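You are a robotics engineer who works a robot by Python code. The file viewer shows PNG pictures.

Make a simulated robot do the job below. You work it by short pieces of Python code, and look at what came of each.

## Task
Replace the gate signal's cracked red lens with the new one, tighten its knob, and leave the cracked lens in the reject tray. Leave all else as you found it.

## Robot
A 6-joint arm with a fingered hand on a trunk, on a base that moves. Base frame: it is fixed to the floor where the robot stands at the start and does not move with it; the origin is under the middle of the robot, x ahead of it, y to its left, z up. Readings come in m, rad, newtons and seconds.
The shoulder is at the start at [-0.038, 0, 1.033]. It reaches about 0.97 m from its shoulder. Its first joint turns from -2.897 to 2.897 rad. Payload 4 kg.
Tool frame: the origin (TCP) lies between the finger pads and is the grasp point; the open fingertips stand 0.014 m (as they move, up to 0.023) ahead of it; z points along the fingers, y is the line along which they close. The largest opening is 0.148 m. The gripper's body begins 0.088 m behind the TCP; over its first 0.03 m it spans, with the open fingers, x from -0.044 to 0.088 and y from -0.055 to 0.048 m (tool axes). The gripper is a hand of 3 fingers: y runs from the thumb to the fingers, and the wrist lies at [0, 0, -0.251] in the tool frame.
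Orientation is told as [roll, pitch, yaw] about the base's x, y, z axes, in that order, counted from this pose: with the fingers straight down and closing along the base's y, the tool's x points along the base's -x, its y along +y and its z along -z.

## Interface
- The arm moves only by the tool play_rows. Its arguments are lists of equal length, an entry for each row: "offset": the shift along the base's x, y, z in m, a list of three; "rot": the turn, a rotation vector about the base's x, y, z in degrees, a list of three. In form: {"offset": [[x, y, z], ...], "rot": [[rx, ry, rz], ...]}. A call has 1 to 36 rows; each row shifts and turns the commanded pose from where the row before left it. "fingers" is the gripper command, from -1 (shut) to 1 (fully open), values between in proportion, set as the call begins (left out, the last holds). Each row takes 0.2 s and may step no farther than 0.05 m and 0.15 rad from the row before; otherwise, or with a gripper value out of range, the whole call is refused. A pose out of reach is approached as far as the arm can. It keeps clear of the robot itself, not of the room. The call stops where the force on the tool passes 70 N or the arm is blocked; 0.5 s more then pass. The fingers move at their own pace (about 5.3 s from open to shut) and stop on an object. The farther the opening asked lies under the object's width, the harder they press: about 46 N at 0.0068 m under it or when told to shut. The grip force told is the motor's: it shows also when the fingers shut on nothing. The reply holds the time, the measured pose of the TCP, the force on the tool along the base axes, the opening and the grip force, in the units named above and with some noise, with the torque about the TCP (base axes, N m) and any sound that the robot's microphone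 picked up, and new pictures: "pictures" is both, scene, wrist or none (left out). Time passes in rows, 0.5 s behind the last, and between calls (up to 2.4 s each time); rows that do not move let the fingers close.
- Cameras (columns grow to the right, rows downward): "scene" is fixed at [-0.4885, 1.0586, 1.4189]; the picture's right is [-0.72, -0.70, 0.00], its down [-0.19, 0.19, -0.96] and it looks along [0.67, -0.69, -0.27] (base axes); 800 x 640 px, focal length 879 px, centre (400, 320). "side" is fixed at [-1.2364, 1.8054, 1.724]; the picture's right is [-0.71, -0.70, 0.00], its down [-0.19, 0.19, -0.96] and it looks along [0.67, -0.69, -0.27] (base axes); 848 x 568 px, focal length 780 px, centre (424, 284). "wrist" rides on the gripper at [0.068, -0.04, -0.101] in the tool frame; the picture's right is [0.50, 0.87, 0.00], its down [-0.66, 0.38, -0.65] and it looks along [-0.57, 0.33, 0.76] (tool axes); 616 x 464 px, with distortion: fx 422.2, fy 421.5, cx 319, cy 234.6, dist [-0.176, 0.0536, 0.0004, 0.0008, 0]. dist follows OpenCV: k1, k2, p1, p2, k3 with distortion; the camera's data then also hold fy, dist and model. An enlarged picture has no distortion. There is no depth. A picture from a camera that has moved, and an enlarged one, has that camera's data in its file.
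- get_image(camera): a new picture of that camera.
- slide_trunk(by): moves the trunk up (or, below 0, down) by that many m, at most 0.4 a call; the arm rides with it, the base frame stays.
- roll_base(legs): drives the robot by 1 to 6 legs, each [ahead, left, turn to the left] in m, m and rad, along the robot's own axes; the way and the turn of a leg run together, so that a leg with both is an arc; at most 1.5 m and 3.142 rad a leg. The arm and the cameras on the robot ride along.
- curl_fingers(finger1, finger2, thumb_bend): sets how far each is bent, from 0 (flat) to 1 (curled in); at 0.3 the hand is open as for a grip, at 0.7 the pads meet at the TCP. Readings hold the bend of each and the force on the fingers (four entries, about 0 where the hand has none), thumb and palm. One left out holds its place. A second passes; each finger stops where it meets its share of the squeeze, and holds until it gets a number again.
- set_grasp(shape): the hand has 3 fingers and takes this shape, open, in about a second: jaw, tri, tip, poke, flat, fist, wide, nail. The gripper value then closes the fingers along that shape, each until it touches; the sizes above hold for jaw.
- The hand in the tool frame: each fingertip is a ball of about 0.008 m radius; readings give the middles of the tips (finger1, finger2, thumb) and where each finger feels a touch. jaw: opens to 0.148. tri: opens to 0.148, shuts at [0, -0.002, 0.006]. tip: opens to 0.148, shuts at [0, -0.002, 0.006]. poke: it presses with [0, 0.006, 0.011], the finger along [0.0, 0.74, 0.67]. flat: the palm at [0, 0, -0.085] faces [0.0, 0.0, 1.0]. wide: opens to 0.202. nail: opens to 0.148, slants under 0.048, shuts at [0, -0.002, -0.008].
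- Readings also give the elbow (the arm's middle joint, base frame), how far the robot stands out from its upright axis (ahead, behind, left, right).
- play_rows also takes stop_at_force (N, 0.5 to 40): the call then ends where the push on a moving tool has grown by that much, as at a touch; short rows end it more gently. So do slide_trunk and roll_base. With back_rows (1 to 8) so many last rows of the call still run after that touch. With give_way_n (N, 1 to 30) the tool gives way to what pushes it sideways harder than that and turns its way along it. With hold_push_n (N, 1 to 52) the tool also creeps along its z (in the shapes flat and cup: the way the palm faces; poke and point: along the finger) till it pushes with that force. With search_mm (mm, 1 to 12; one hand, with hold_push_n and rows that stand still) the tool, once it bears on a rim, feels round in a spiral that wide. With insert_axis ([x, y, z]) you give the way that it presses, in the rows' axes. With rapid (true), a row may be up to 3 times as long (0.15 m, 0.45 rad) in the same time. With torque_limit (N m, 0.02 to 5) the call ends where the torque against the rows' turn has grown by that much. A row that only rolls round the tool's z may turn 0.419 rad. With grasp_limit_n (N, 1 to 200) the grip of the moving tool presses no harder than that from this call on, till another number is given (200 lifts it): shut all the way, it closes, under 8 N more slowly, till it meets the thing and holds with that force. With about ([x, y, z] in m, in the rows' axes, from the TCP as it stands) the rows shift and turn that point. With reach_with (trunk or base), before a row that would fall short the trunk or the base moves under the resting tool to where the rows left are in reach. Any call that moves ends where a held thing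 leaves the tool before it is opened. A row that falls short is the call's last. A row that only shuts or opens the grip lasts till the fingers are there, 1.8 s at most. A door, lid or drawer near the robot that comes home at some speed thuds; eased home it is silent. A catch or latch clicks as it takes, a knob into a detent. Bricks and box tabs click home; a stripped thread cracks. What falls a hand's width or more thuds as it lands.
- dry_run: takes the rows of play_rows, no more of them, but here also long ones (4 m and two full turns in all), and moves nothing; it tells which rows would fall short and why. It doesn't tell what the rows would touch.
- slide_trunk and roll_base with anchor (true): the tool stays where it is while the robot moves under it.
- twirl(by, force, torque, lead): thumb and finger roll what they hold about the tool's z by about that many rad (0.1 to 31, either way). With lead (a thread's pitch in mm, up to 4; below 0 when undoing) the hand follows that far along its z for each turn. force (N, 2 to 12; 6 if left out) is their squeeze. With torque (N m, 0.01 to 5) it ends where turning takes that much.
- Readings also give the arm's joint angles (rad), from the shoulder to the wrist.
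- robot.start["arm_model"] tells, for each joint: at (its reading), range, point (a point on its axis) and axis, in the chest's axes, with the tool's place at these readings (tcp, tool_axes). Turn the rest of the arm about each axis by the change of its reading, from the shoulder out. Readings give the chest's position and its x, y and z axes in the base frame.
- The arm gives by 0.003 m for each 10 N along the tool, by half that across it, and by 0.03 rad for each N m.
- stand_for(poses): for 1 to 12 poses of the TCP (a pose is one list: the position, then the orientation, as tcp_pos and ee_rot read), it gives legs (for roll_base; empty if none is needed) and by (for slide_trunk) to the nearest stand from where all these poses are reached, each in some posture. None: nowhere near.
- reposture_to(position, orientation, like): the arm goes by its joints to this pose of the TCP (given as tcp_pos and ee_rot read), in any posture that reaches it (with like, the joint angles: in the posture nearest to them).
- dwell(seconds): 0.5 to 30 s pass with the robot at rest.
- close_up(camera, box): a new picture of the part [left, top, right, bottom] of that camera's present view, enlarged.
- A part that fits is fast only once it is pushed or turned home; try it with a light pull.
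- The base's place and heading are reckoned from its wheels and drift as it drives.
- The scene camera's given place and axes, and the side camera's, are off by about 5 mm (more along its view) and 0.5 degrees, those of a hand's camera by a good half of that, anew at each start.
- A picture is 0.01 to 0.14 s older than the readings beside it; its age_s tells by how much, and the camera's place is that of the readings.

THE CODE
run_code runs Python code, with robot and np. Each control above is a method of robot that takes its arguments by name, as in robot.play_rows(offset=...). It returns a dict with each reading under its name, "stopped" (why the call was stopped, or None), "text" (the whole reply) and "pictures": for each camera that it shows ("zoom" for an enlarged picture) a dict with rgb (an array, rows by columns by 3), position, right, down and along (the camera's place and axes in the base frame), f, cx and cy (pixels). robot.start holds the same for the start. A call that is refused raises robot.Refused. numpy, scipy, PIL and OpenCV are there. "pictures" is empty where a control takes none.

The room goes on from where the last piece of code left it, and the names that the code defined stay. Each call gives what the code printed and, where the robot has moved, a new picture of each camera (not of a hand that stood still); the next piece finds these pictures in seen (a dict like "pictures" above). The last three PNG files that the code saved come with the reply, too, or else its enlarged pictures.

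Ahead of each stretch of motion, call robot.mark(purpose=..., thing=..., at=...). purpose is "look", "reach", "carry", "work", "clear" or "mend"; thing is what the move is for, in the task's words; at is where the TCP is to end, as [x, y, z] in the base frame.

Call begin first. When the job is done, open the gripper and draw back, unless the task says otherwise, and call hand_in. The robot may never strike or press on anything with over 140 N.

Request:
begin()

```text
The code runs in /workdir/runs/start0.
t: 0.0
tcp_pos: [0.3464, -0.1984, 1.0711]
ee_rot: [0.0, -0.002, 0.002]
wrist_force: [0.0, 0.3, -0.1]
ft_torque: [0.0, 0.01, -0.01]
gripper_width: 0.1478
gripper_force: 0.0
shape: jaw
bend: [0.3, 0.3, 0.3]
finger forces: [0.0, 0.0, 0.0, 0.0, 0.0, 0.0]
fingertips: [[0.0714, 0.041, 0.0058], [-0.0705, 0.0408, 0.0065], [-0.0004, -0.0821, 0.0054]]
joint angles: [0.548, -0.012, 0.0, 1.749, 0.101, 1.248, -2.143]
elbow: [0.0574, -0.0193, 1.3926]
trunk travel left (down, up): [-0.183, 0.134]
robot x, y, heading: [-0.0008, 0.0004, 0.0]
stands out: [0.43, 0.312, 0.36, 0.289]
chest position: [-0.0679, 0.0, 1.0379]
chest axes: [[0.9828, 0.0, -0.1847], [0.0, 1.0, 0.0], [0.1847, 0.0, 0.9828]]
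at 0 s; pictures: scene, wrist, side
```

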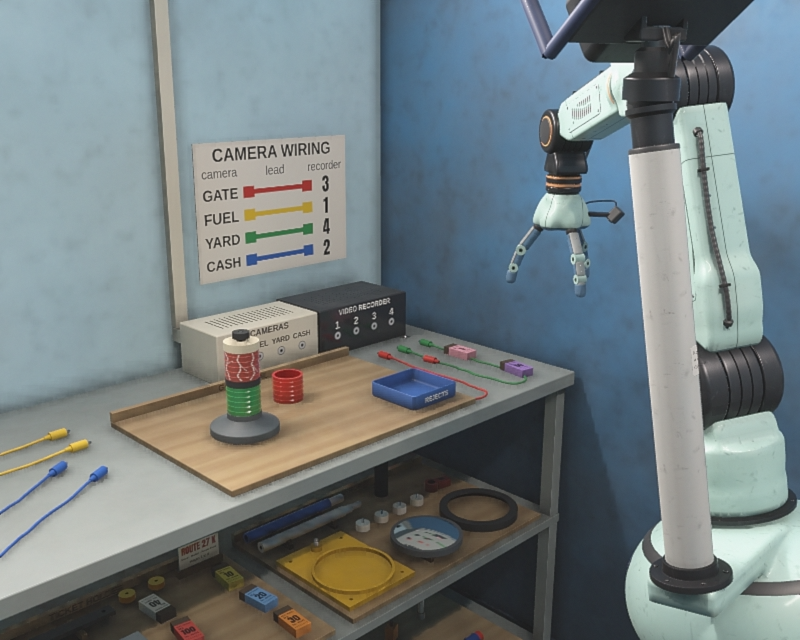

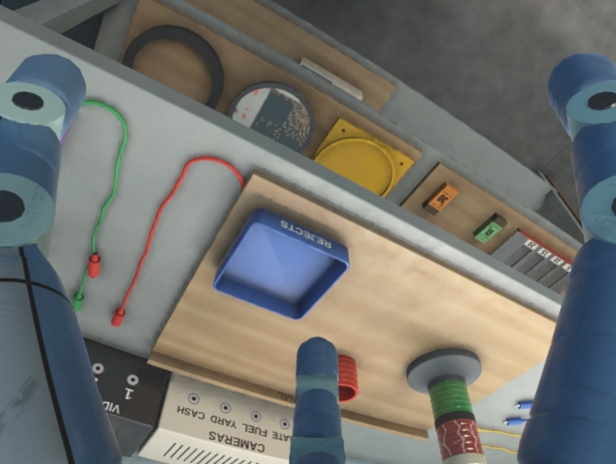

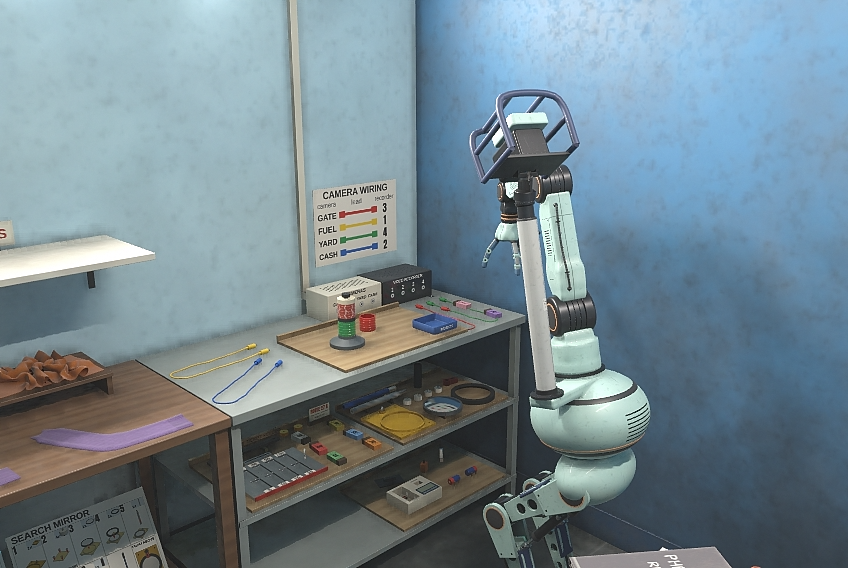

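```python
from PIL import Image
import cv2, json
def save(p,name):
    Image.fromarray(p['rgb']).save(name)
print(robot.start.keys())
print(robot.start['arm_model'])
for k,p in robot.start['pictures'].items():
    print(k,{a:b for a,b in p.items() if a!='rgb'})
z1=robot.close_up(camera='scene',box=[190,315,330,455])
print(z1['text'])
z1=z1['pictures']['zoom']
print({a:b for a,b in z1.items() if a!='rgb'}, z1['rgb'].shape)
z2=robot.close_up(camera='side',box=[310,280,410,360])['pictures']['zoom']
z3=robot.close_up(camera='wrist',box=[320,320,520,464])['pictures']['zoom']
save(z1,'z1.png');save(z2,'z2.png');save(z3,'z3.png')
```

```text
dict_keys(['stopped', 'text', 't', 'tcp_pos', 'ee_rot', 'wrist_force', 'ft_torque', 'gripper_width', 'gripper_force', 'shape', 'bend', 'finger forces', 'fingertips', 'joint angles', 'elbow', 'trunk travel left (down, up)', 'robot x, y, heading', 'stands out', 'chest position', 'chest axes', 'pictures', 'arm_model'])
{'at': [0.54716, -0.01257, 0.0, 1.74899, 0.1014, 1.24756, -2.14292], 'range': [[-2.86234, 2.86234], [-1.46608, 2.05949], [0.0, 0.0], [0.03491, 2.56563], [-2.86234, 2.86234], [-2.00713, 2.00713], [-3.00197, 3.00197]], 'point': [[0.03, 0.0, -0.1675], [0.03, 0.0, 0.0], [0.0288, 0.0007, 0.1123], [0.0585, -0.0173, 0.3748], [0.157, -0.0774, 0.3941], [0.3549, -0.198, 0.3554], [0.3678, -0.198, 0.2866]], 'axis': [[0.0, 0.0, -1.0], [0.5203, 0.854, 0.0], [0.0, 0.0, 0.0], [0.5203, 0.854, 0.0], [0.8423, -0.5132, -0.1649], [0.5319, 0.8409, 0.0998], [0.1846, -0.0001, -0.9828]], 'slides': [False, False, False, False, False, False, False], 'tcp': [0.4012, -0.198, 0.109], 'tool_axes': [[-0.9828, -0.0002, -0.1846], [-0.0002, 1.0, -0.0002], [0.1846, -0.0001, -0.9828]]}
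scene {'position': array([-0.4885,  1.0586,  1.4189]), 'right': array([-0.7153, -0.6988,  0.    ]), 'down': array([-0.1868,  0.1912, -0.9636]), 'along': array([ 0.6733, -0.6893, -0.2673]), 'f': 879.2, 'cx': 400.0, 'cy': 320.0, 'age_s': 0.03}
wrist {'position': array([ 0.2781, -0.2372,  1.1728]), 'right': array([-4.997e-01,  8.662e-01,  5.000e-04]), 'down': array([0.6563, 0.3783, 0.6528]), 'along': array([ 0.5652,  0.3265, -0.7575]), 'f': 422.2, 'cx': 319.0, 'cy': 234.6, 'fy': 421.5, 'dist': array([-0.176 ,  0.0536,  0.0004,  0.0008,  0.    ]), 'model': 'radial', 'age_s': 0.046}
side {'position': array([-1.2364,  1.8054,  1.724 ]), 'right': array([-0.7127, -0.7015,  0.    ]), 'down': array([-0.1916,  0.1946, -0.962 ]), 'along': array([ 0.6748, -0.6856, -0.2731]), 'f': 780.3, 'cx': 424.0, 'cy': 284.0, 'age_s': 0.048}
4.57 times; it has an f, cx and cy of its own
{'position': array([-0.4885,  1.0586,  1.4189]), 'right': array([-0.7153, -0.6988,  0.    ]), 'down': array([-0.1868,  0.1912, -0.9636]), 'along': array([ 0.6733, -0.6893, -0.2673]), 'f': 4019.2, 'cx': 1040.0, 'cy': 22.9, 'age_s': 0.03} (640, 800, 3)
at 0 s; pictures: z1.png, z2.png, z3.png
```

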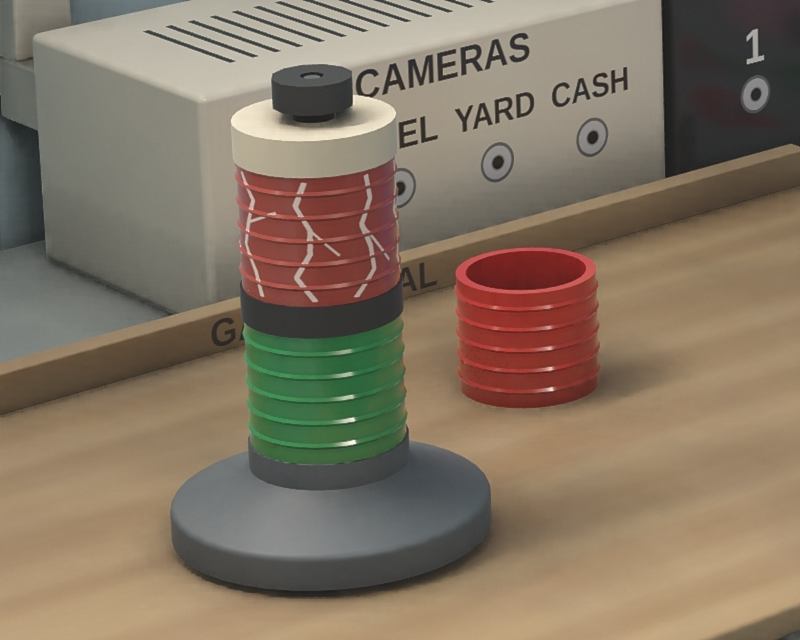

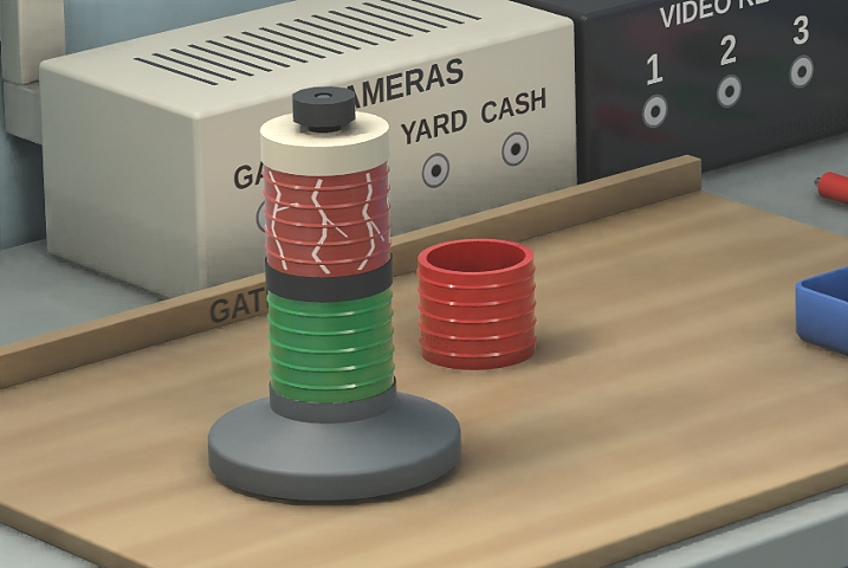

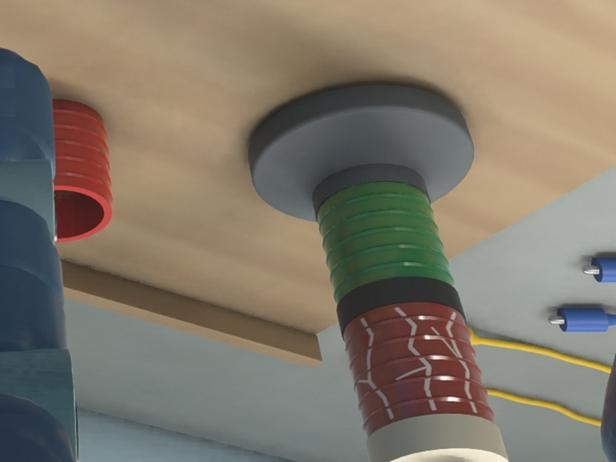

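```python
def proj(p,X):
    X=np.atleast_2d(X)-p['position']
    x=X@p['right'];y=X@p['down'];z=X@p['along']
    x=x/z;y=y/z
    if p.get('dist') is not None:
        k1,k2,p1,p2,k3=p['dist'];r2=x*x+y*y
        g=1+k1*r2+k2*r2**2+k3*r2**3
        x,y=x*g+2*p1*x*y+p2*(r2+2*x*x), y*g+p1*(r2+2*y*y)+2*p2*x*y
    return np.c_[p['f']*x+p['cx'],p.get('fy',p['f'])*y+p['cy']]
def ray(p,u,v):
    x=(u-p['cx'])/p['f'];y=(v-p['cy'])/p.get('fy',p['f'])
    if p.get('dist') is not None:
        K=np.array([[p['f'],0,p['cx']],[0,p.get('fy',p['f']),p['cy']],[0,0,1]])
        x,y=cv2.undistortPoints(np.array([[[u,v]]],float),K,np.array(p['dist']))[0,0]
    d=x*p['right']+y*p['down']+p['along']
    return np.array(p['position']),d/np.linalg.norm(d)
def tri(*rs):
    A=np.zeros((3,3));b=np.zeros(3)
    for o,d in rs:
        M=np.eye(3)-np.outer(d,d);A+=M;b+=M@o
    X=np.linalg.solve(A,b)
    return X,[float(np.linalg.norm(np.cross(X-o,d))) for o,d in rs]
def onz(p,u,v,z):
    o,d=ray(p,u,v);return o+d*(z-o[2])/d[2]
np.set_printoptions(precision=4,suppress=True)
print({a:b for a,b in z3.items() if a!='rgb'})
S=robot.start['pictures']
# board corners
print('corner near right', tri(ray(S['scene'],484,396),ray(S['wrist'],253,173)))
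print('rail right end', tri(ray(z1,795,145),ray(S['wrist'],148,361),ray(z2,694,155)))
print('rail left end', tri(ray(S['scene'],111,413),ray(z3,322,364)))
print('base centre', tri(ray(z1,331,507),ray(z3,362,164),ray(z2,334,434)))
print('ring', tri(ray(z1,322,298),ray(z3,402,322),ray(z2,329,274)))
z4=robot.close_up(camera='scene',box=[360,350,480,430])['pictures']['zoom']
z5=robot.close_up(camera='wrist',box=[190,180,380,330])['pictures']['zoom']
z6=robot.close_up(camera='scene',box=[205,320,275,400])['pictures']['zoom']
save(z4,'z4.png');save(z5,'z5.png');save(z6,'z6.png')
```

```text
{'position': array([ 0.2781, -0.2372,  1.1728]), 'right': array([-0.4997,  0.8662,  0.0005]), 'down': array([0.6563, 0.3783, 0.6528]), 'along': array([ 0.5652,  0.3265, -0.7575]), 'f': 1177.4, 'cx': -0.4, 'cy': -240.5, 'age_s': 0.046}
corner near right (array([ 0.4989, -0.1829,  0.83  ]), [0.0009889180184819856, 0.0009889180184821488])
rail right end (array([ 0.8816, -0.1892,  0.835 ]), [0.013578637419284815, 0.0012969900919810003, 0.012330012450832413])
rail left end (array([0.8957, 0.3727, 0.8381]), [0.005283026834133185, 0.005283026834133092])
base centre (array([0.6877, 0.2284, 0.8292]), [0.009589725149704928, 0.0005571135068844305, 0.010038585840906007])
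ring (array([0.6874, 0.2289, 0.9122]), [0.009721168519379273, 0.002593521266720069, 0.01217458106329785])
at 0 s; pictures: z4.png, z5.png, z6.png
```

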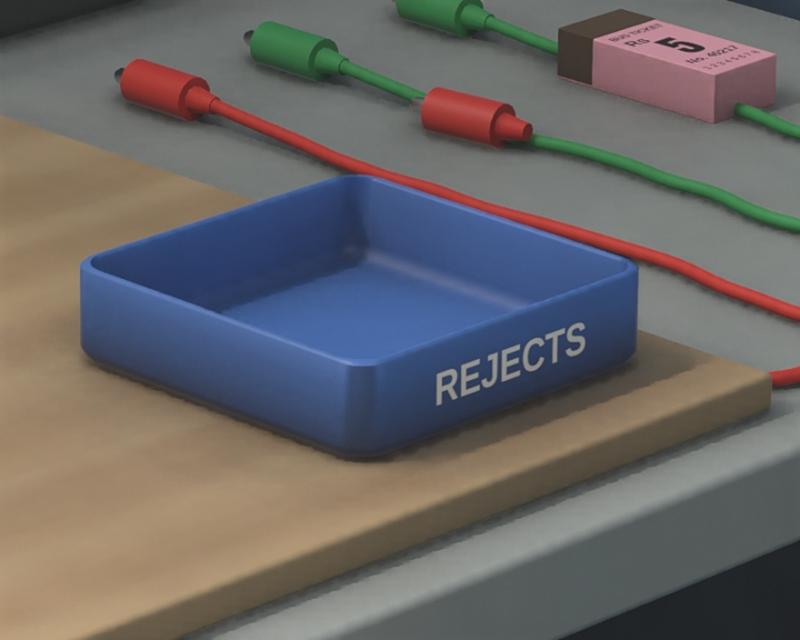

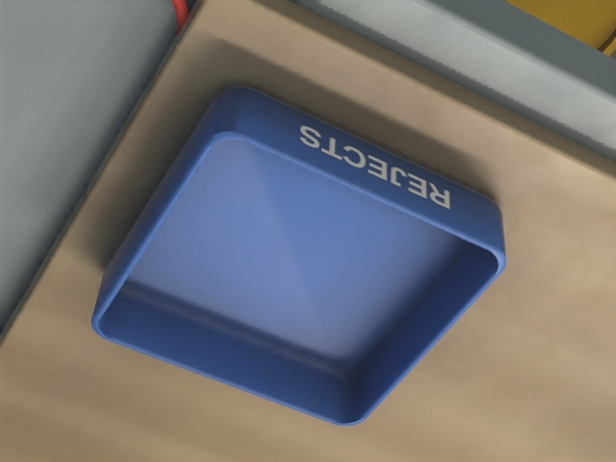

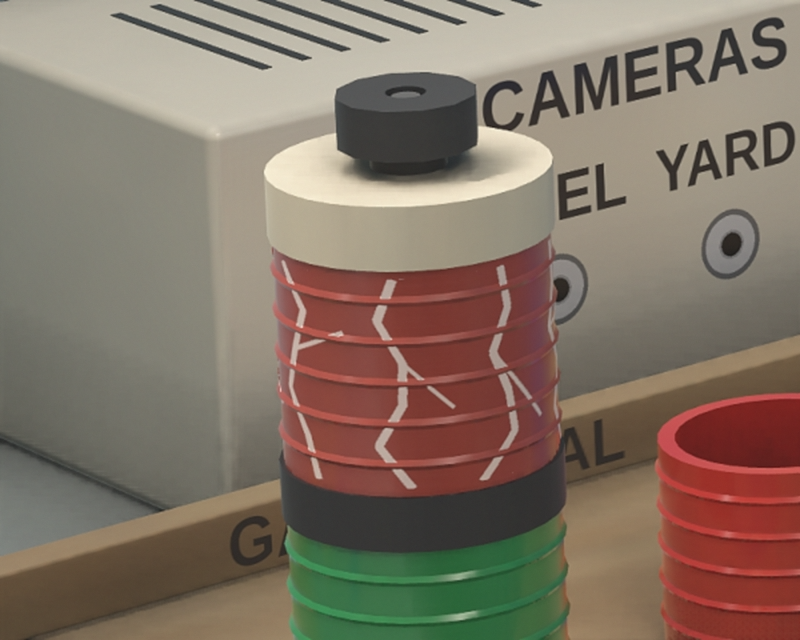

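```python
for n,a,b in [('t1',(82,265),(346,425)),('t2',(357,175),(95,327)),('t3',(636,264),(221,133)),('t4',(359,364),(505,261))]:
    print(n,tri(ray(z4,*a),ray(z5,*b)))
print('base centre', tri(ray(z1,331,507),ray(z3,362,164)))
print('ring', tri(ray(z1,322,298),ray(z3,402,322)))
print('newlens top', tri(ray(z1,526,270),ray(z3,55,213)))
# heights along axis
ax=np.array([0.685,0.228])
def axis_pt(p,u,v,ax):
    o,d=ray(p,u,v); t=((ax-o[:2])@d[:2])/(d[:2]@d[:2]); return o+t*d,t
for n,(u,v),w in [('knob top',(405,91),141),('knob bot',(407,144),141),('cap top',(409,165),288),('cap bot',(412,230),288),('ring top',(423,448),285),('ring bot',(426,503),283)]:
    X,t=axis_pt(z6,u,v,ax); 
    X1,_=axis_pt(z6,u-w/2,v,ax);X2,_=axis_pt(z6,u+w/2,v,ax)
    print(n,X,np.linalg.norm(X1-X2))
for n,(u,v),w in [('base top edge',(331,507),320),('base bottom',(332,535),320),('green bot',(329,437),160)]:
    X,t=axis_pt(z1,u,v,ax); 
    X1,_=axis_pt(z1,u-w/2,v,ax);X2,_=axis_pt(z1,u+w/2,v,ax)
    print(n,X,np.linalg.norm(X1-X2))
z7=robot.close_up(camera='scene',box=[490,190,630,310])['pictures']['zoom']
from scipy.spatial.transform import Rotation as Rot
R0=np.diag([-1.,1,-1])
def Rtool(e): return Rot.from_euler('xyz',e).as_matrix()@R0
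st=robot.start
tips=np.array(st['tcp_pos'])+np.array(st['fingertips'])@Rtool(st['ee_rot']).T
im=z7['rgb'].copy()
for u,v in proj(z7,tips): cv2.circle(im,(int(u),int(v)),int(0.008*z7['f']/1.5),(255,0,0),1)
Image.fromarray(im).save('a.png')
```

```text
t1 (array([ 0.6631, -0.0483,  0.8481]), [0.005356507730455919, 0.005356507730456074])
t2 (array([ 0.6584, -0.1599,  0.849 ]), [0.00634624257740609, 0.00634624257740611])
t3 (array([ 0.545 , -0.1578,  0.8502]), [0.006079071717951183, 0.006079071717951013])
t4 (array([ 0.548 , -0.0438,  0.8495]), [0.005281092558823802, 0.005281092558823618])
base centre (array([0.6923, 0.2312, 0.8316]), [0.004292998034664898, 0.004292998034664953])
ring (array([0.6922, 0.2313, 0.9161]), [0.0033451090271509917, 0.0033451090271509982])
newlens top (array([0.7656, 0.0765, 0.869 ]), [0.005766109897839936, 0.005766109897840239])
knob top [0.6895 0.2344 1.0072] 0.02902804520753151
knob bot [0.6895 0.2345 0.9957] 0.02909064754796099
cap top [0.6894 0.2343 0.9911] 0.0594548775489072
cap bot [0.6895 0.2344 0.9768] 0.05961447071425016
ring top [0.6895 0.2344 0.9283] 0.0595343298080954
ring bot [0.6894 0.2343 0.916 ] 0.059254849630952365
base top edge [0.6899 0.235  0.8375] 0.11881913866650522
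base bottom [0.69   0.2352 0.8261] 0.11906687302439234
green bot [0.6896 0.2346 0.8656] 0.05917815009773537
at 0 s; pictures: a.png
```

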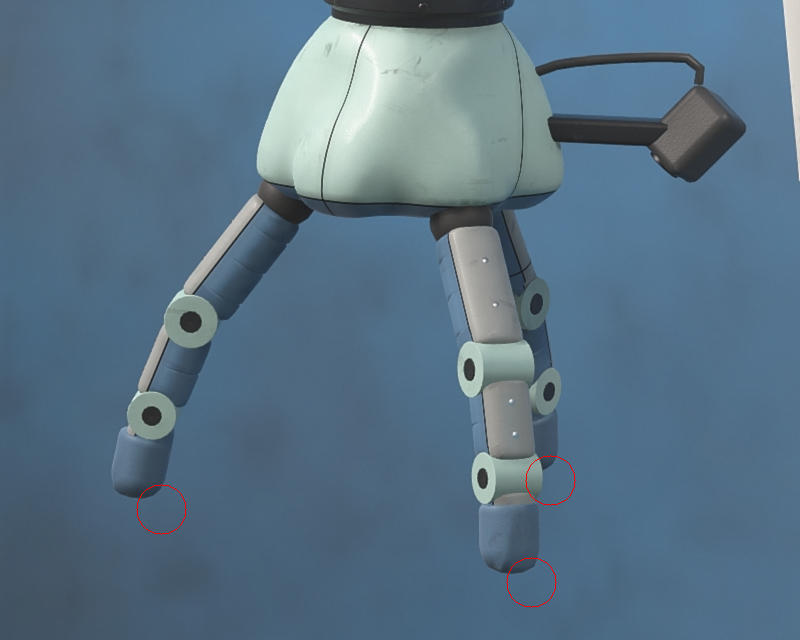

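```python
obs=np.array([[509,547],[138,471],[531,444]],float)
print(proj(z7,tips))
from scipy.optimize import least_squares
def corr(p,c):
    q=dict(p);R=Rot.from_rotvec(c[:3]).as_matrix()
    for k in('right','down','along'): q[k]=R@np.array(p[k])
    q['position']=np.array(p['position'])+c[3:6];return q
def res(c):
    return np.r_[(proj(corr(z7,c),tips)-obs).ravel()/2,c[:3]/0.009,c[3:]/0.005]
cS=least_squares(res,np.zeros(6)).x;print(cS)
for n,a,b in [('t1',(82,265),(346,425)),('t2',(357,175),(95,327)),('t3',(636,264),(221,133)),('t4',(359,364),(505,261))]:
    print(n,tri(ray(corr(z4,cS),*a),ray(z5,*b)))
print('base centre', tri(ray(corr(z1,cS),331,507),ray(z3,362,164)))
print('ring', tri(ray(corr(z1,cS),322,298),ray(z3,402,322)))
print('newlens top', tri(ray(corr(z1,cS),526,270),ray(z3,55,213)))
for yaw in (0,0.5,-0.5):
    P=[[0.685,0.228,1.08,0,0,yaw],[0.685,0.228,0.95,0,0,yaw],[0.76,0.075,0.85,0,0,yaw],[0.76,0.075,1.0,0,0,yaw],[0.6,-0.1,0.85,0,0,yaw],[0.57,0.1,0.83,0,0,yaw]]
    print(robot.stand_for(poses=P)['text'])
print(robot.dry_run(offset=[[0.34,0.426,0]],rot=[[0,0,0]])['text'])
s=robot.close_up(camera='side',box=[400,300,760,568])['pictures']['zoom'];save(s,'a.png')
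```

```text
[[531.1263 582.2417]
 [161.3756 509.812 ]
 [550.2415 480.3339]]
[ 0.0022  0.0099 -0.0021  0.     -0.0034 -0.001 ]
t1 (array([ 0.6586, -0.0498,  0.8409]), [0.003231567480647608, 0.0032315674806472033])
t2 (array([ 0.6547, -0.1615,  0.841 ]), [0.0023368081115490284, 0.002336808111549202])
t3 (array([ 0.5422, -0.1594,  0.8416]), [0.0018882891771627222, 0.00188828917716283])
t4 (array([ 0.5442, -0.0448,  0.8421]), [0.002682018583779304, 0.0026820185837792576])
base centre (array([0.6873, 0.2292, 0.8251]), [0.004081005091707888, 0.00408100509170772])
ring (array([0.6871, 0.2289, 0.9098]), [0.004803030150054529, 0.004803030150054306])
newlens top (array([0.76  , 0.0746, 0.8622]), [0.003056918791659867, 0.003056918791659712])
legs: [[0.225, 0.0, 0.0]]
by: 0.1
legs: [[0.225, 0.0, 0.0]]
by: 0.1
legs: [[0.225, 0.0, 0.0]]
by: 0.1
would fall short: row 1 (row 1: the arm is stretched; short by 0.12 m and 0.0 rad; no clear posture reaches the last pose from here; it does with the base 0.2 m ahead and 0.0 to the left; with reach_with the robot looks for a place from which the rows are in reach)
fingertips at the last pose, as now bent (base frame): [[0.616, 0.269, 1.065], [0.758, 0.269, 1.065], [0.687, 0.146, 1.065]]
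at 0 s; pictures: scene, wrist, side, a.png
```

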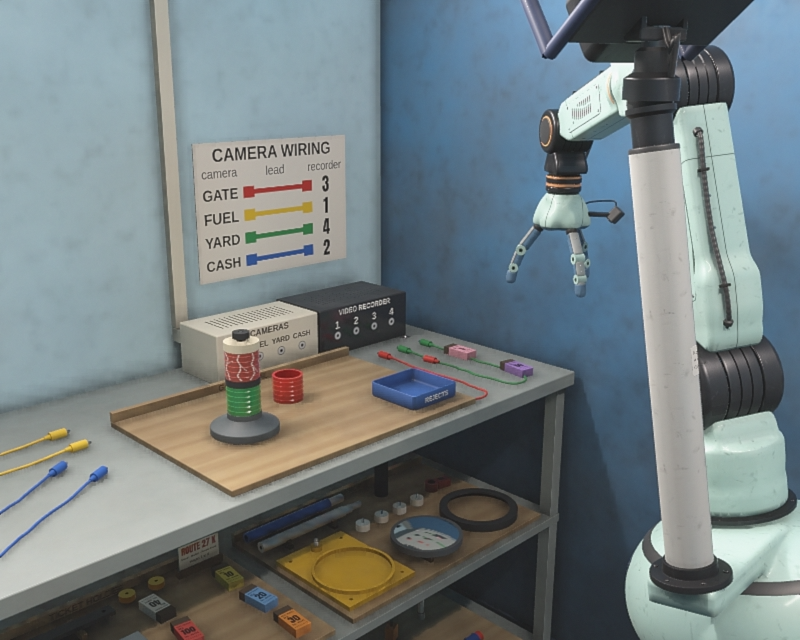

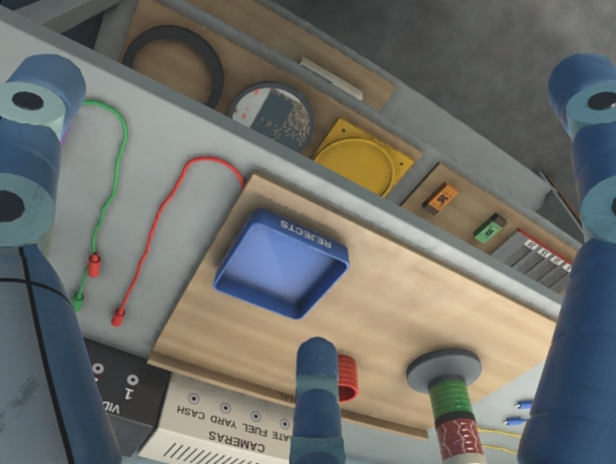

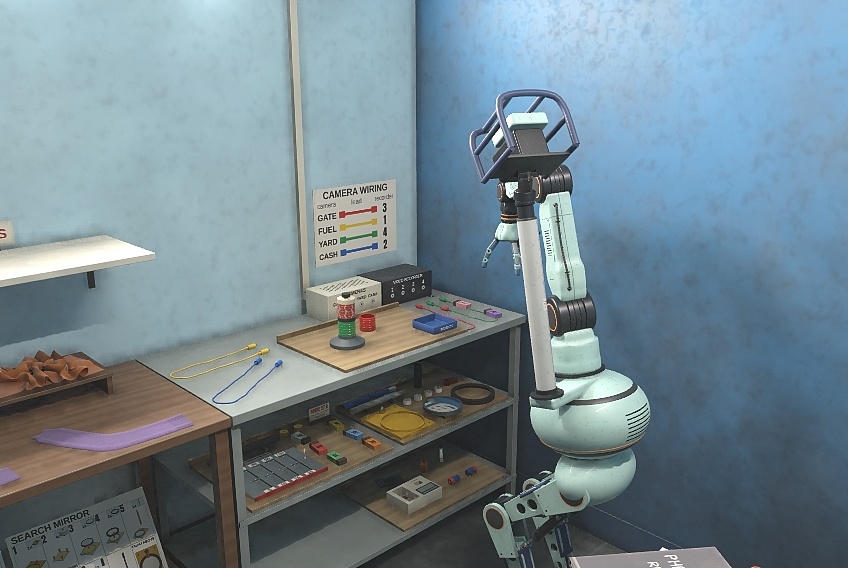

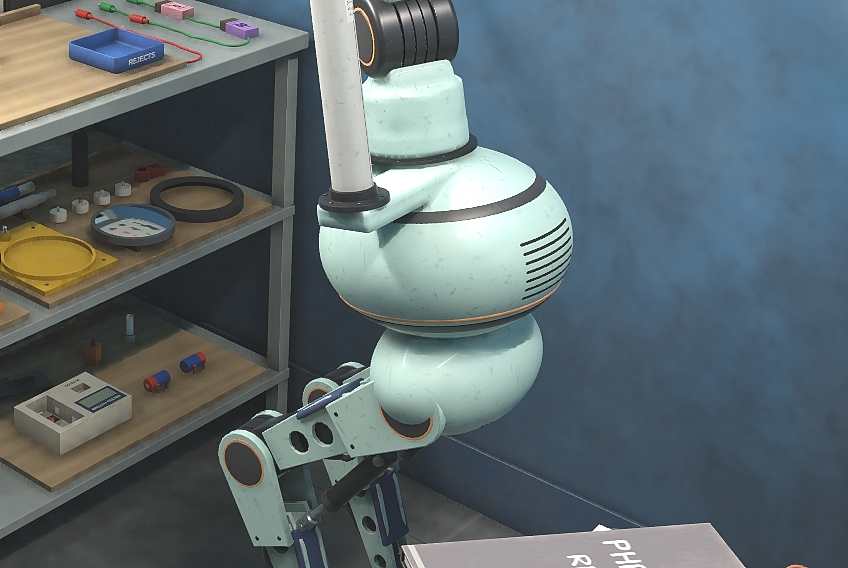

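```python
def ony(p,u,v,y):
    o,d=ray(p,u,v);return o+d*(y-o[1])/d[1]
for y in (0.08,0.12,0.16,0.2):
    print(y,ony(s,258,447,y),ony(s,337,395,-y),ony(s,218,463,y+0.04))
sc=corr(S['scene'],cS)
for uv in [(574,372),(300,485),(0,602)]: print('edge',onz(sc,*uv,0.80))
for uv in [(233,491),(484,396),(111,425),(349,358)]: print('board',onz(sc,*uv,0.812))
for uv in [(0,10),(300,155),(560,290)]: print('edge w',onz(S['wrist'],*uv,0.80))
for P in ([[0.685,0.228,1.08,0,0,0],[0.76,0.075,0.85,0,0,0],[0.76,0.075,1.06,0,0,0]],[[0.685,0.228,1.12,0,0,0]],[[0.685,0.228,1.08,0,0,0]],[[0.76,0.075,0.85,0,0,0]]):
    print(robot.stand_for(poses=P)['text'])
```

```text
0.08 [0.117 0.08  0.359] [ 0.0915 -0.08    0.3897] [0.1604 0.12   0.3306]
0.12 [0.0856 0.12   0.3907] [ 0.1197 -0.12    0.3614] [0.1272 0.16   0.3637]
0.16 [0.0542 0.16   0.4223] [ 0.1479 -0.16    0.3331] [0.0941 0.2    0.3968]
0.2 [0.0228 0.2    0.454 ] [ 0.1761 -0.2     0.3048] [0.0609 0.24   0.4298]
edge [ 0.4738 -0.4684  0.8   ]
edge [0.4779 0.2776 0.8   ]
edge [0.4942 0.7277 0.8   ]
board [0.5145 0.3754 0.812 ]
board [ 0.4995 -0.1972  0.812 ]
board [0.8736 0.3787 0.812 ]
board [ 0.8525 -0.1693  0.812 ]
edge w [ 0.4702 -0.45    0.8   ]
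edge w [ 0.4739 -0.1462  0.8   ]
edge w [0.4761 0.269  0.8   ]
legs: [[0.225, 0.075, 0.0]]
by: 0.1
legs: [[0.225, 0.075, 0.0]]
by: 0.1
legs: [[0.225, 0.0, 0.0]]
by: 0.1
legs: [[0.225, 0.075, 0.0]]
by: 0.0
at 0 s; pictures: scene, wrist, side
```

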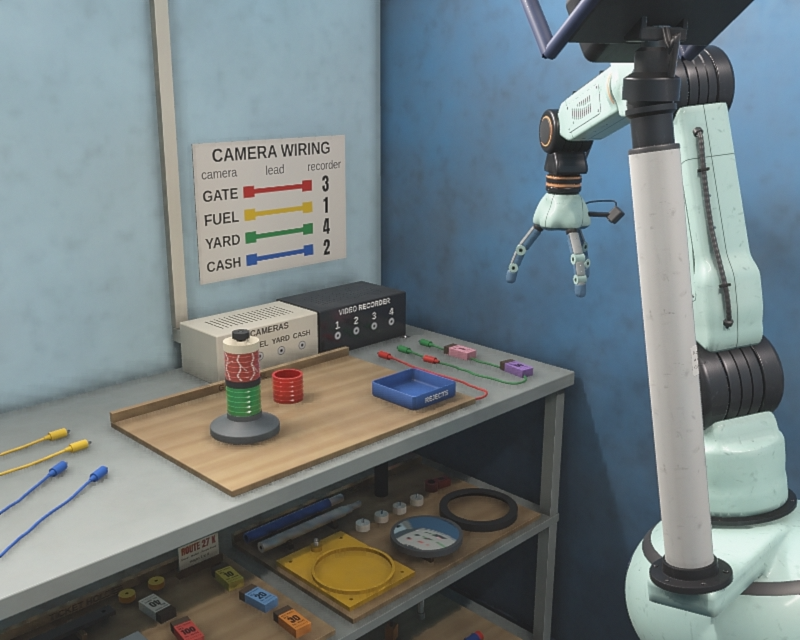

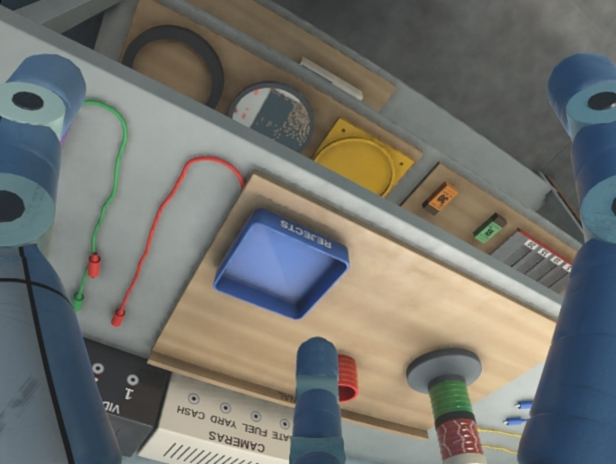

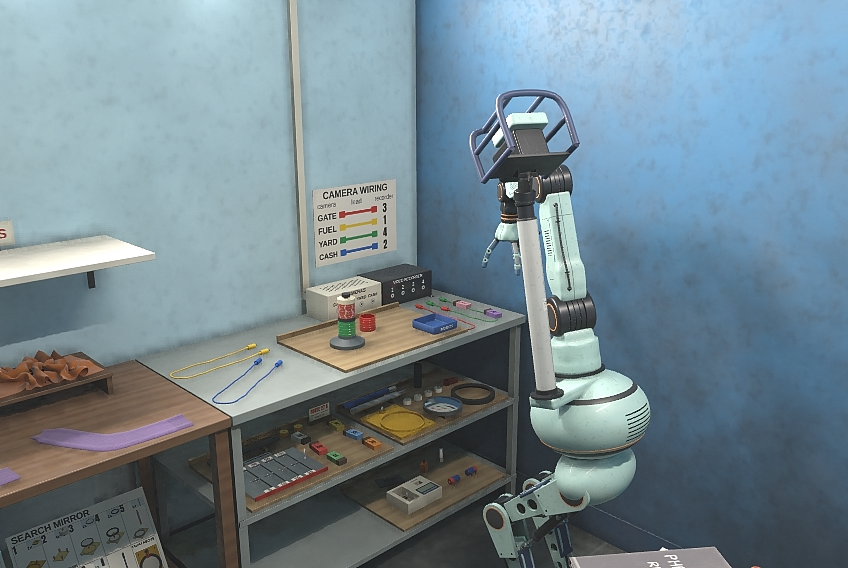

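```python
robot.mark(purpose='reach',thing="gate signal's knob",at=[0.556,-0.098,1.071])
r=robot.roll_base(legs=[[0.21,0.10,0]])
print(r['text'])
```

```text
t: 2.0
tcp_pos: [0.5556, -0.0991, 1.0714]
ee_rot: [0.0, 0.0, -0.003]
wrist_force: [-0.4, -0.6, 0.7]
ft_torque: [-0.03, 0.01, -0.03]
gripper_width: 0.1478
gripper_force: 0.1
shape: jaw
bend: [0.3, 0.3, 0.3]
finger forces: [0.1, 0.0, 0.0, 0.1, 0.1, 0.0]
fingertips: [[0.0714, 0.041, 0.0058], [-0.0705, 0.0408, 0.0065], [-0.0004, -0.0821, 0.0054]]
joint angles: [0.548, -0.012, 0.0, 1.749, 0.101, 1.248, -2.143]
elbow: [0.269, 0.0842, 1.3953]
trunk travel left (down, up): [-0.183, 0.134]
robot x, y, heading: [0.2075, 0.1003, -0.003]
stands out: [0.43, 0.311, 0.36, 0.289]
chest position: [0.1424, 0.1007, 1.0389]
chest axes: [[0.9827, -0.0039, -0.1851], [0.0039, 1.0, -0.0001], [0.1851, -0.0006, 0.9827]]
at 2 s; pictures: scene, wrist, side
```

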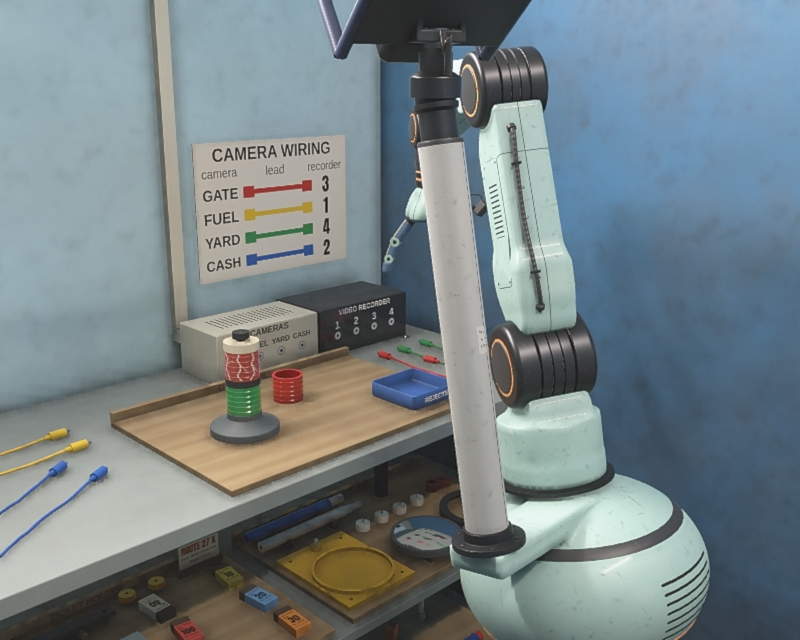

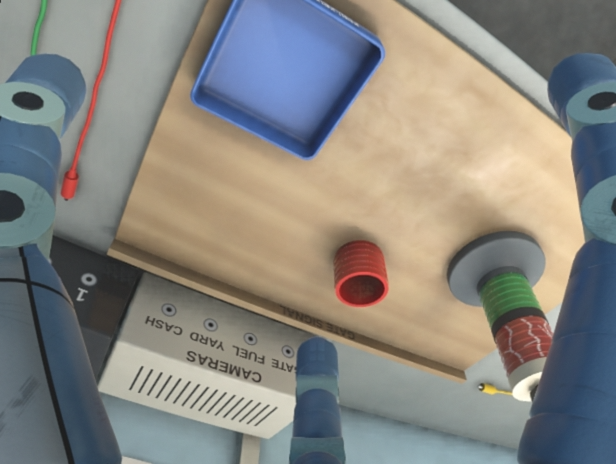

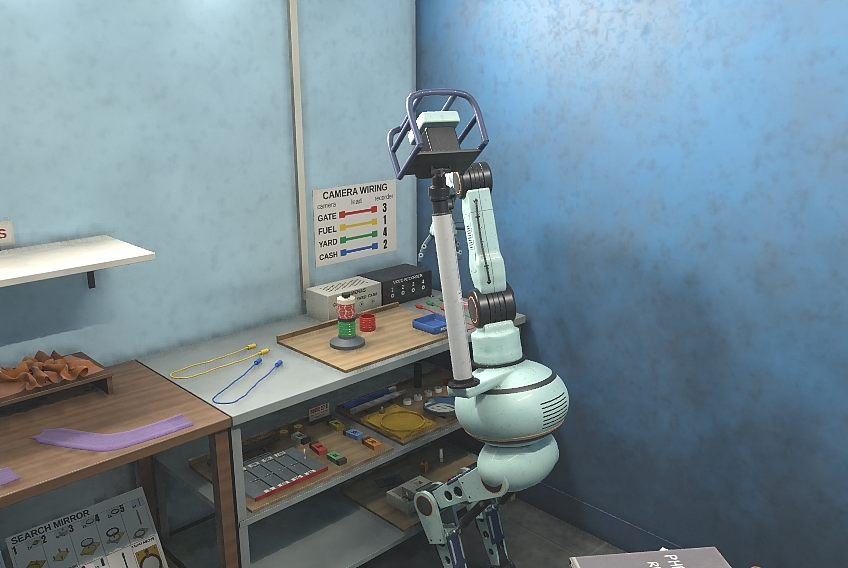

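```python
def zoom(cam,box): return robot.close_up(camera=cam,box=[int(b) for b in box])['pictures']['zoom']
W1=seen['wrist'];r1=r
a1=zoom('wrist',[310,230,420,315]);a2=zoom('wrist',[420,220,600,420]);a3=zoom('wrist',[140,280,320,400])
a4=zoom('wrist',[170,0,400,175]);a5=zoom('scene',[360,210,440,290])
save(a1,'a.png');save(a2,'b.png');save(a3,'c.png')
```

```text
at 2 s; pictures: a.png, b.png, c.png
```

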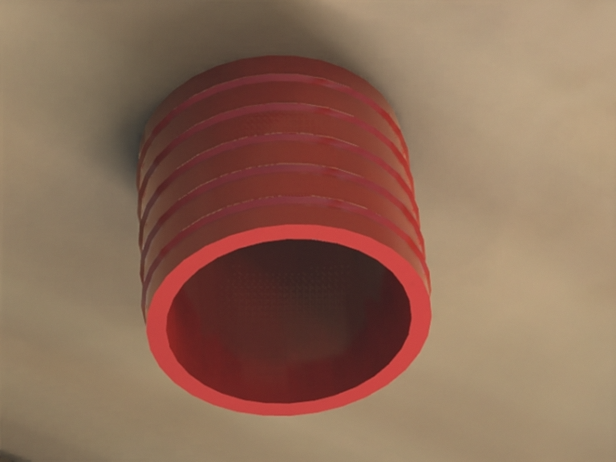

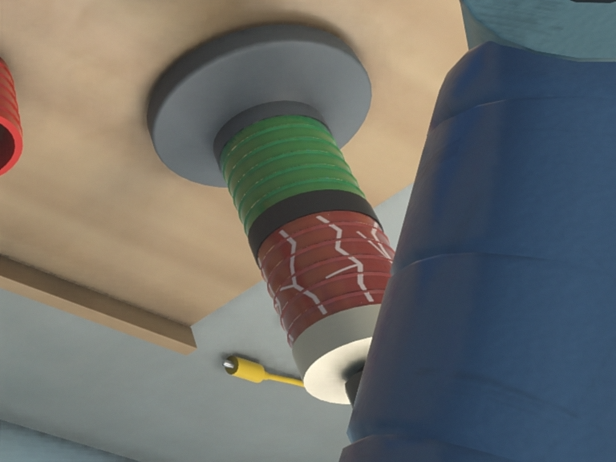

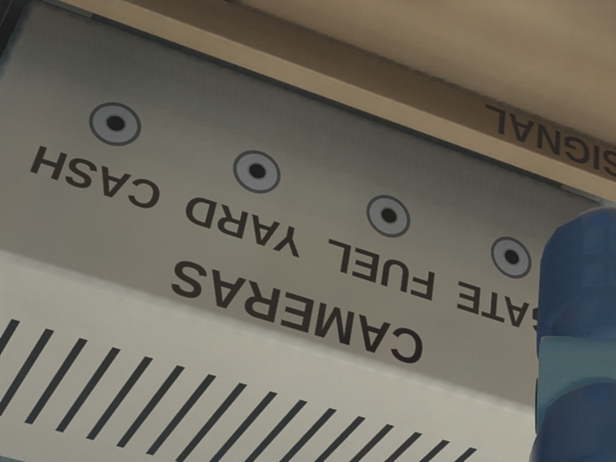

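```python
print('newlens top', tri(ray(corr(z1,cS),526,270),ray(a1,289,319)))
print('base centre', tri(ray(corr(z1,cS),331,507),ray(a2,262,113)))
def fv(w): return float(np.clip(2*w/0.148-1,-1,1))
last=r
def brief(r):
    print({k:r.get(k) for k in ('stopped','t','tcp_pos','ee_rot','wrist_force','ft_torque','gripper_width','gripper_force','finger forces','fingertips','joint angles')})
def play(off,rot=None,**k):
    global last
    off=np.array(off,float).reshape(-1,3)
    rot=np.zeros_like(off) if rot is None else np.array(rot,float).reshape(-1,3)
    last=robot.play_rows(offset=off.tolist(),rot=rot.tolist(),**k);return last
def path(pts,vmax=0.04,blend=0.04,nmin=3):
    """rounded polyline from pts[0], eased in and out; returns steps and progress"""
    pts=[np.array(p,float) for p in pts];Q=[pts[0]]
    for i in range(1,len(pts)-1):
        a,b,c=pts[i-1:i+2];la=np.linalg.norm(a-b);lc=np.linalg.norm(c-b)
        p0=b+(a-b)/la*min(blend,la/2);p1=b+(c-b)/lc*min(blend,lc/2)
        for t in np.linspace(0,1,12): Q.append((1-t)**2*p0+2*t*(1-t)*b+t*t*p1)
    Q.append(pts[-1]);Q=np.array(Q)
    sl=np.r_[0,np.cumsum(np.linalg.norm(np.diff(Q,axis=0),axis=1))];L=sl[-1]
    n=max(nmin,int(np.ceil(L*1.5/vmax)));t=np.linspace(0,1,n+1);u=3*t*t-2*t**3
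    P=np.c_[[np.interp(u*L,sl,Q[:,k]) for k in range(3)]].T
    return np.diff(P,axis=0),np.diff(u)
def go(*wps,dyaw=0,vmax=0.04,blend=0.04,nmin=3,dry=False,**k):
    nmin=max(nmin,int(np.ceil(abs(dyaw)*1.5/0.145)))
    off,du=path([last['tcp_pos'],*wps],vmax,blend,nmin)
    rot=np.outer(du,[0,0,np.degrees(dyaw)])
    if dry: return robot.dry_run(offset=off.tolist(),rot=rot.tolist())
    return play(off,rot,**k)
print(go([0.686,0.228,1.06],dry=True)['text'])
robot.mark(purpose='reach',thing="gate signal's knob",at=[0.686,0.228,1.06])
last=robot.set_grasp(shape='tip');brief(last)
r=go([0.686,0.228,1.06],fingers=fv(0.065));print(r['text'])
```

```text
newlens top (array([0.7613, 0.0748, 0.8618]), [0.003471738736384175, 0.0034717387363841406])
base centre (array([0.6875, 0.2297, 0.8243]), [0.0036742100078352787, 0.0036742100078356343])
every row is in reach
fingertips at the last pose, as now bent (base frame): [[0.614, 0.27, 1.054], [0.756, 0.269, 1.054], [0.685, 0.147, 1.054]]
{'stopped': None, 't': 2.9, 'tcp_pos': [0.5557, -0.099, 1.0715], 'ee_rot': [0.0, 0.0, -0.003], 'wrist_force': [-0.2, 1.2, 0.0], 'ft_torque': [0.01, 0.02, 0.0], 'gripper_width': 0.1478, 'gripper_force': 0.0, 'finger forces': [0.0, 0.0, 0.0, 0.1, 0.0, 0.0], 'fingertips': [[0.0714, 0.041, 0.0058], [-0.0705, 0.0408, 0.0065], [-0.0004, -0.0821, 0.0054]], 'joint angles': [0.548, -0.012, 0.0, 1.749, 0.101, 1.248, -2.143]}
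t: 6.2
tcp_pos: [0.6857, 0.2287, 1.0594]
ee_rot: [0.0, 0.0, -0.003]
wrist_force: [0.7, -0.6, 0.2]
ft_torque: [-0.03, -0.02, -0.02]
gripper_width: 0.0643
gripper_force: 0.0
shape: tip
bend: [0.53, 0.53, 0.52]
finger forces: [0.0, 0.0, 0.1, 0.0, 0.0, 0.0]
fingertips: [[0.035, 0.0204, 0.0063], [-0.0342, 0.0204, 0.0064], [0.0003, -0.0399, 0.0065]]
joint angles: [-0.279, 0.237, 0.0, 1.407, -0.052, 1.319, -1.283]
elbow: [0.3548, 0.1367, 1.3617]
joints allow a turn about the tool's z of: [4.189, -1.571]
trunk travel left (down, up): [-0.183, 0.134]
robot x, y, heading: [0.2079, 0.1005, -0.003]
stands out: [0.545, 0.312, 0.36, 0.26]
chest position: [0.1424, 0.1008, 1.0389]
chest axes: [[0.9828, -0.0038, -0.1847], [0.0039, 1.0, 0.0], [0.1847, -0.0007, 0.9828]]
at 6 s; pictures: scene, wrist, side
```

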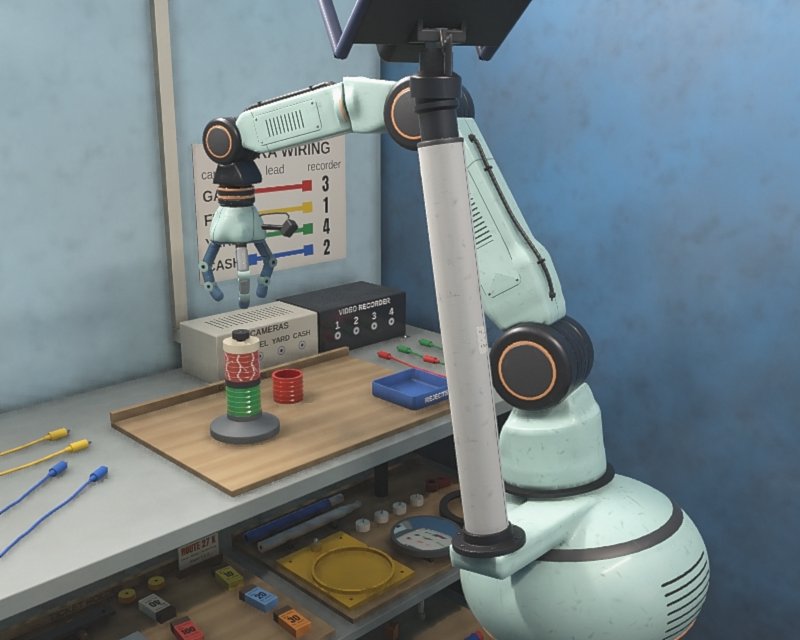

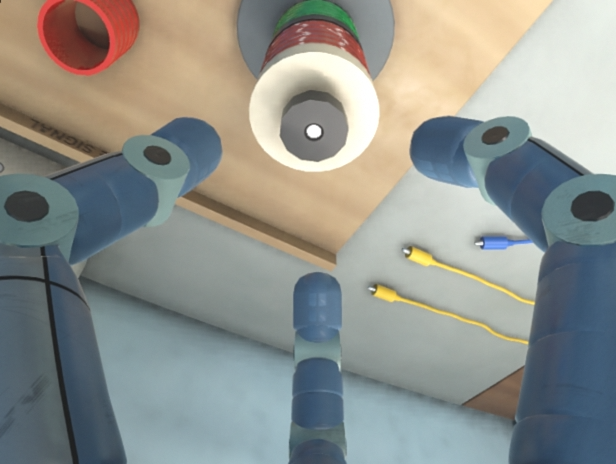

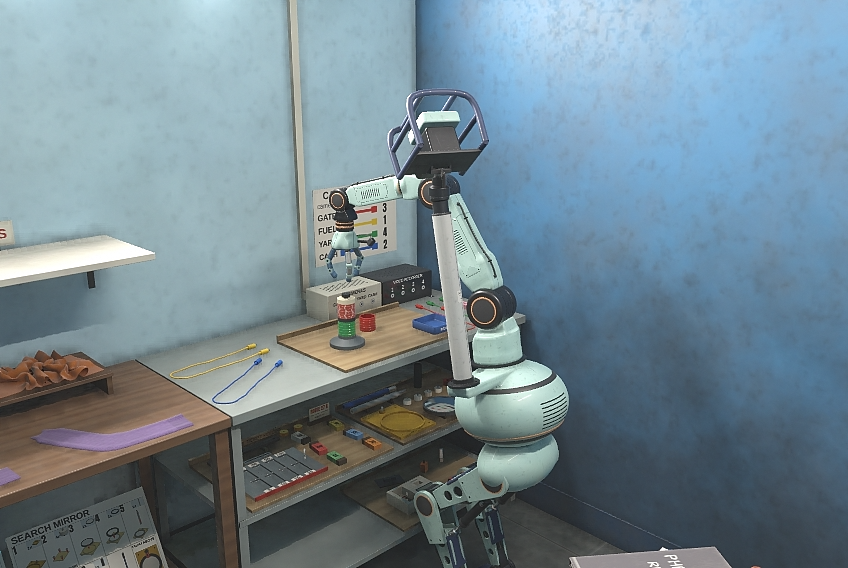

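```python
r2=last;W2=seen['wrist']
def tipsW(r): return np.array(r['tcp_pos'])+np.array(r['fingertips'])@Rtool(r['ee_rot']).T
def circ(c,rad,n=72):
    t=np.linspace(0,2*np.pi,n);return np.array(c)+np.c_[rad*np.cos(t),rad*np.sin(t),0*t]
def overlay(p,name,circles=(),balls=(),pts=()):
    im=p['rgb'].copy()
    for c,rad in circles:
        cv2.polylines(im,[np.round(proj(p,circ(c,rad))*16).astype(np.int32)],True,(0,255,255),1,cv2.LINE_AA,4)
    for b in balls:
        u,v=proj(p,b)[0];d=(b-p['position'])@p['along']
        cv2.circle(im,(int(u),int(v)),int(0.008*p['f']/d),(255,0,0),1,cv2.LINE_AA)
    for b in pts:
        u,v=proj(p,b)[0];cv2.drawMarker(im,(int(u),int(v)),(255,0,255),cv2.MARKER_CROSS,10,1)
    Image.fromarray(im).save(name)
b1=zoom('scene',[185,265,305,375]);b2=zoom('wrist',[230,40,400,180]);b3=zoom('wrist',[20,0,160,100])
overlay(corr(b1,cS),'a.png',balls=tipsW(r2));save(b2,'b.png');overlay(W2,'c.png',balls=tipsW(r2))
print(tri(ray(corr(z6,cS),405,91),ray(W2,314,131)))
```

```text
(array([0.6901, 0.2282, 0.9925]), [0.0030657024836471054, 0.0030657024836472035])
at 6 s; pictures: a.png, b.png, c.png
```

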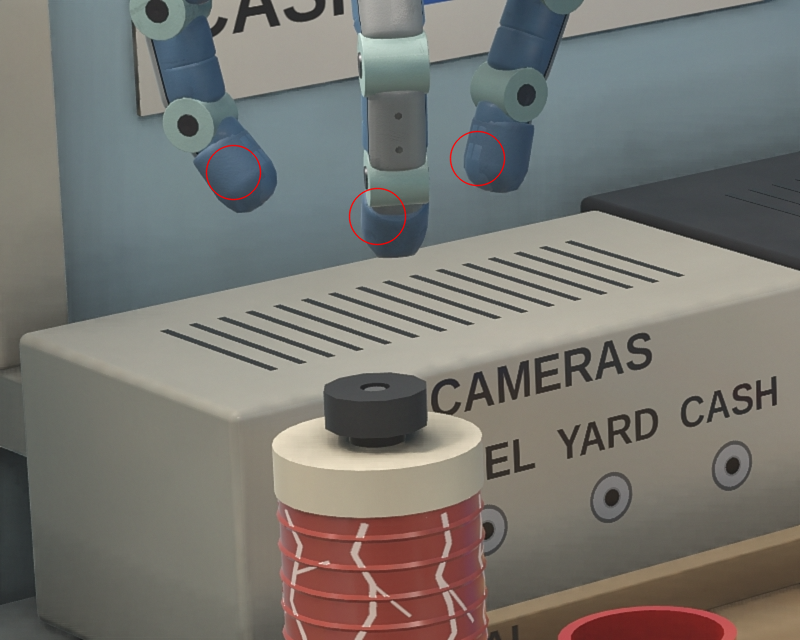

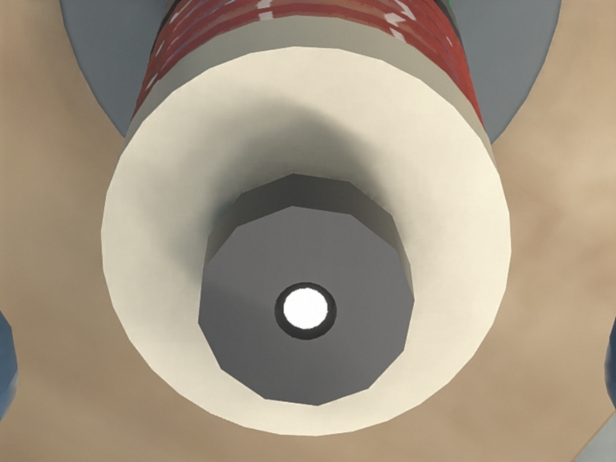

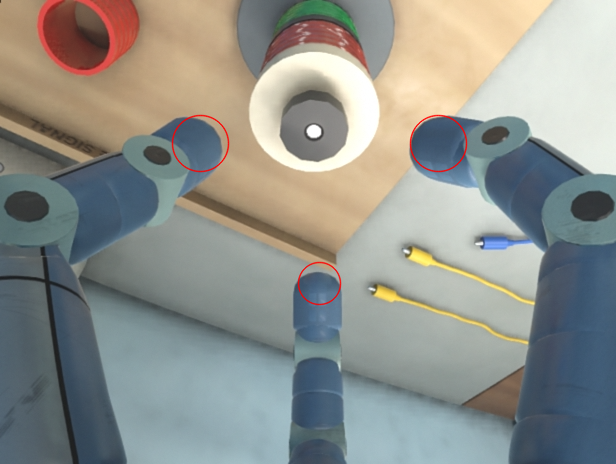

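```python
b4=zoom('wrist',[290,215,430,320]);b5=zoom('scene',[40,390,140,470])
save(b3,'a.png');save(b4,'b.png');save(b5,'c.png')
```

```text
at 6 s; pictures: a.png, b.png, c.png
```

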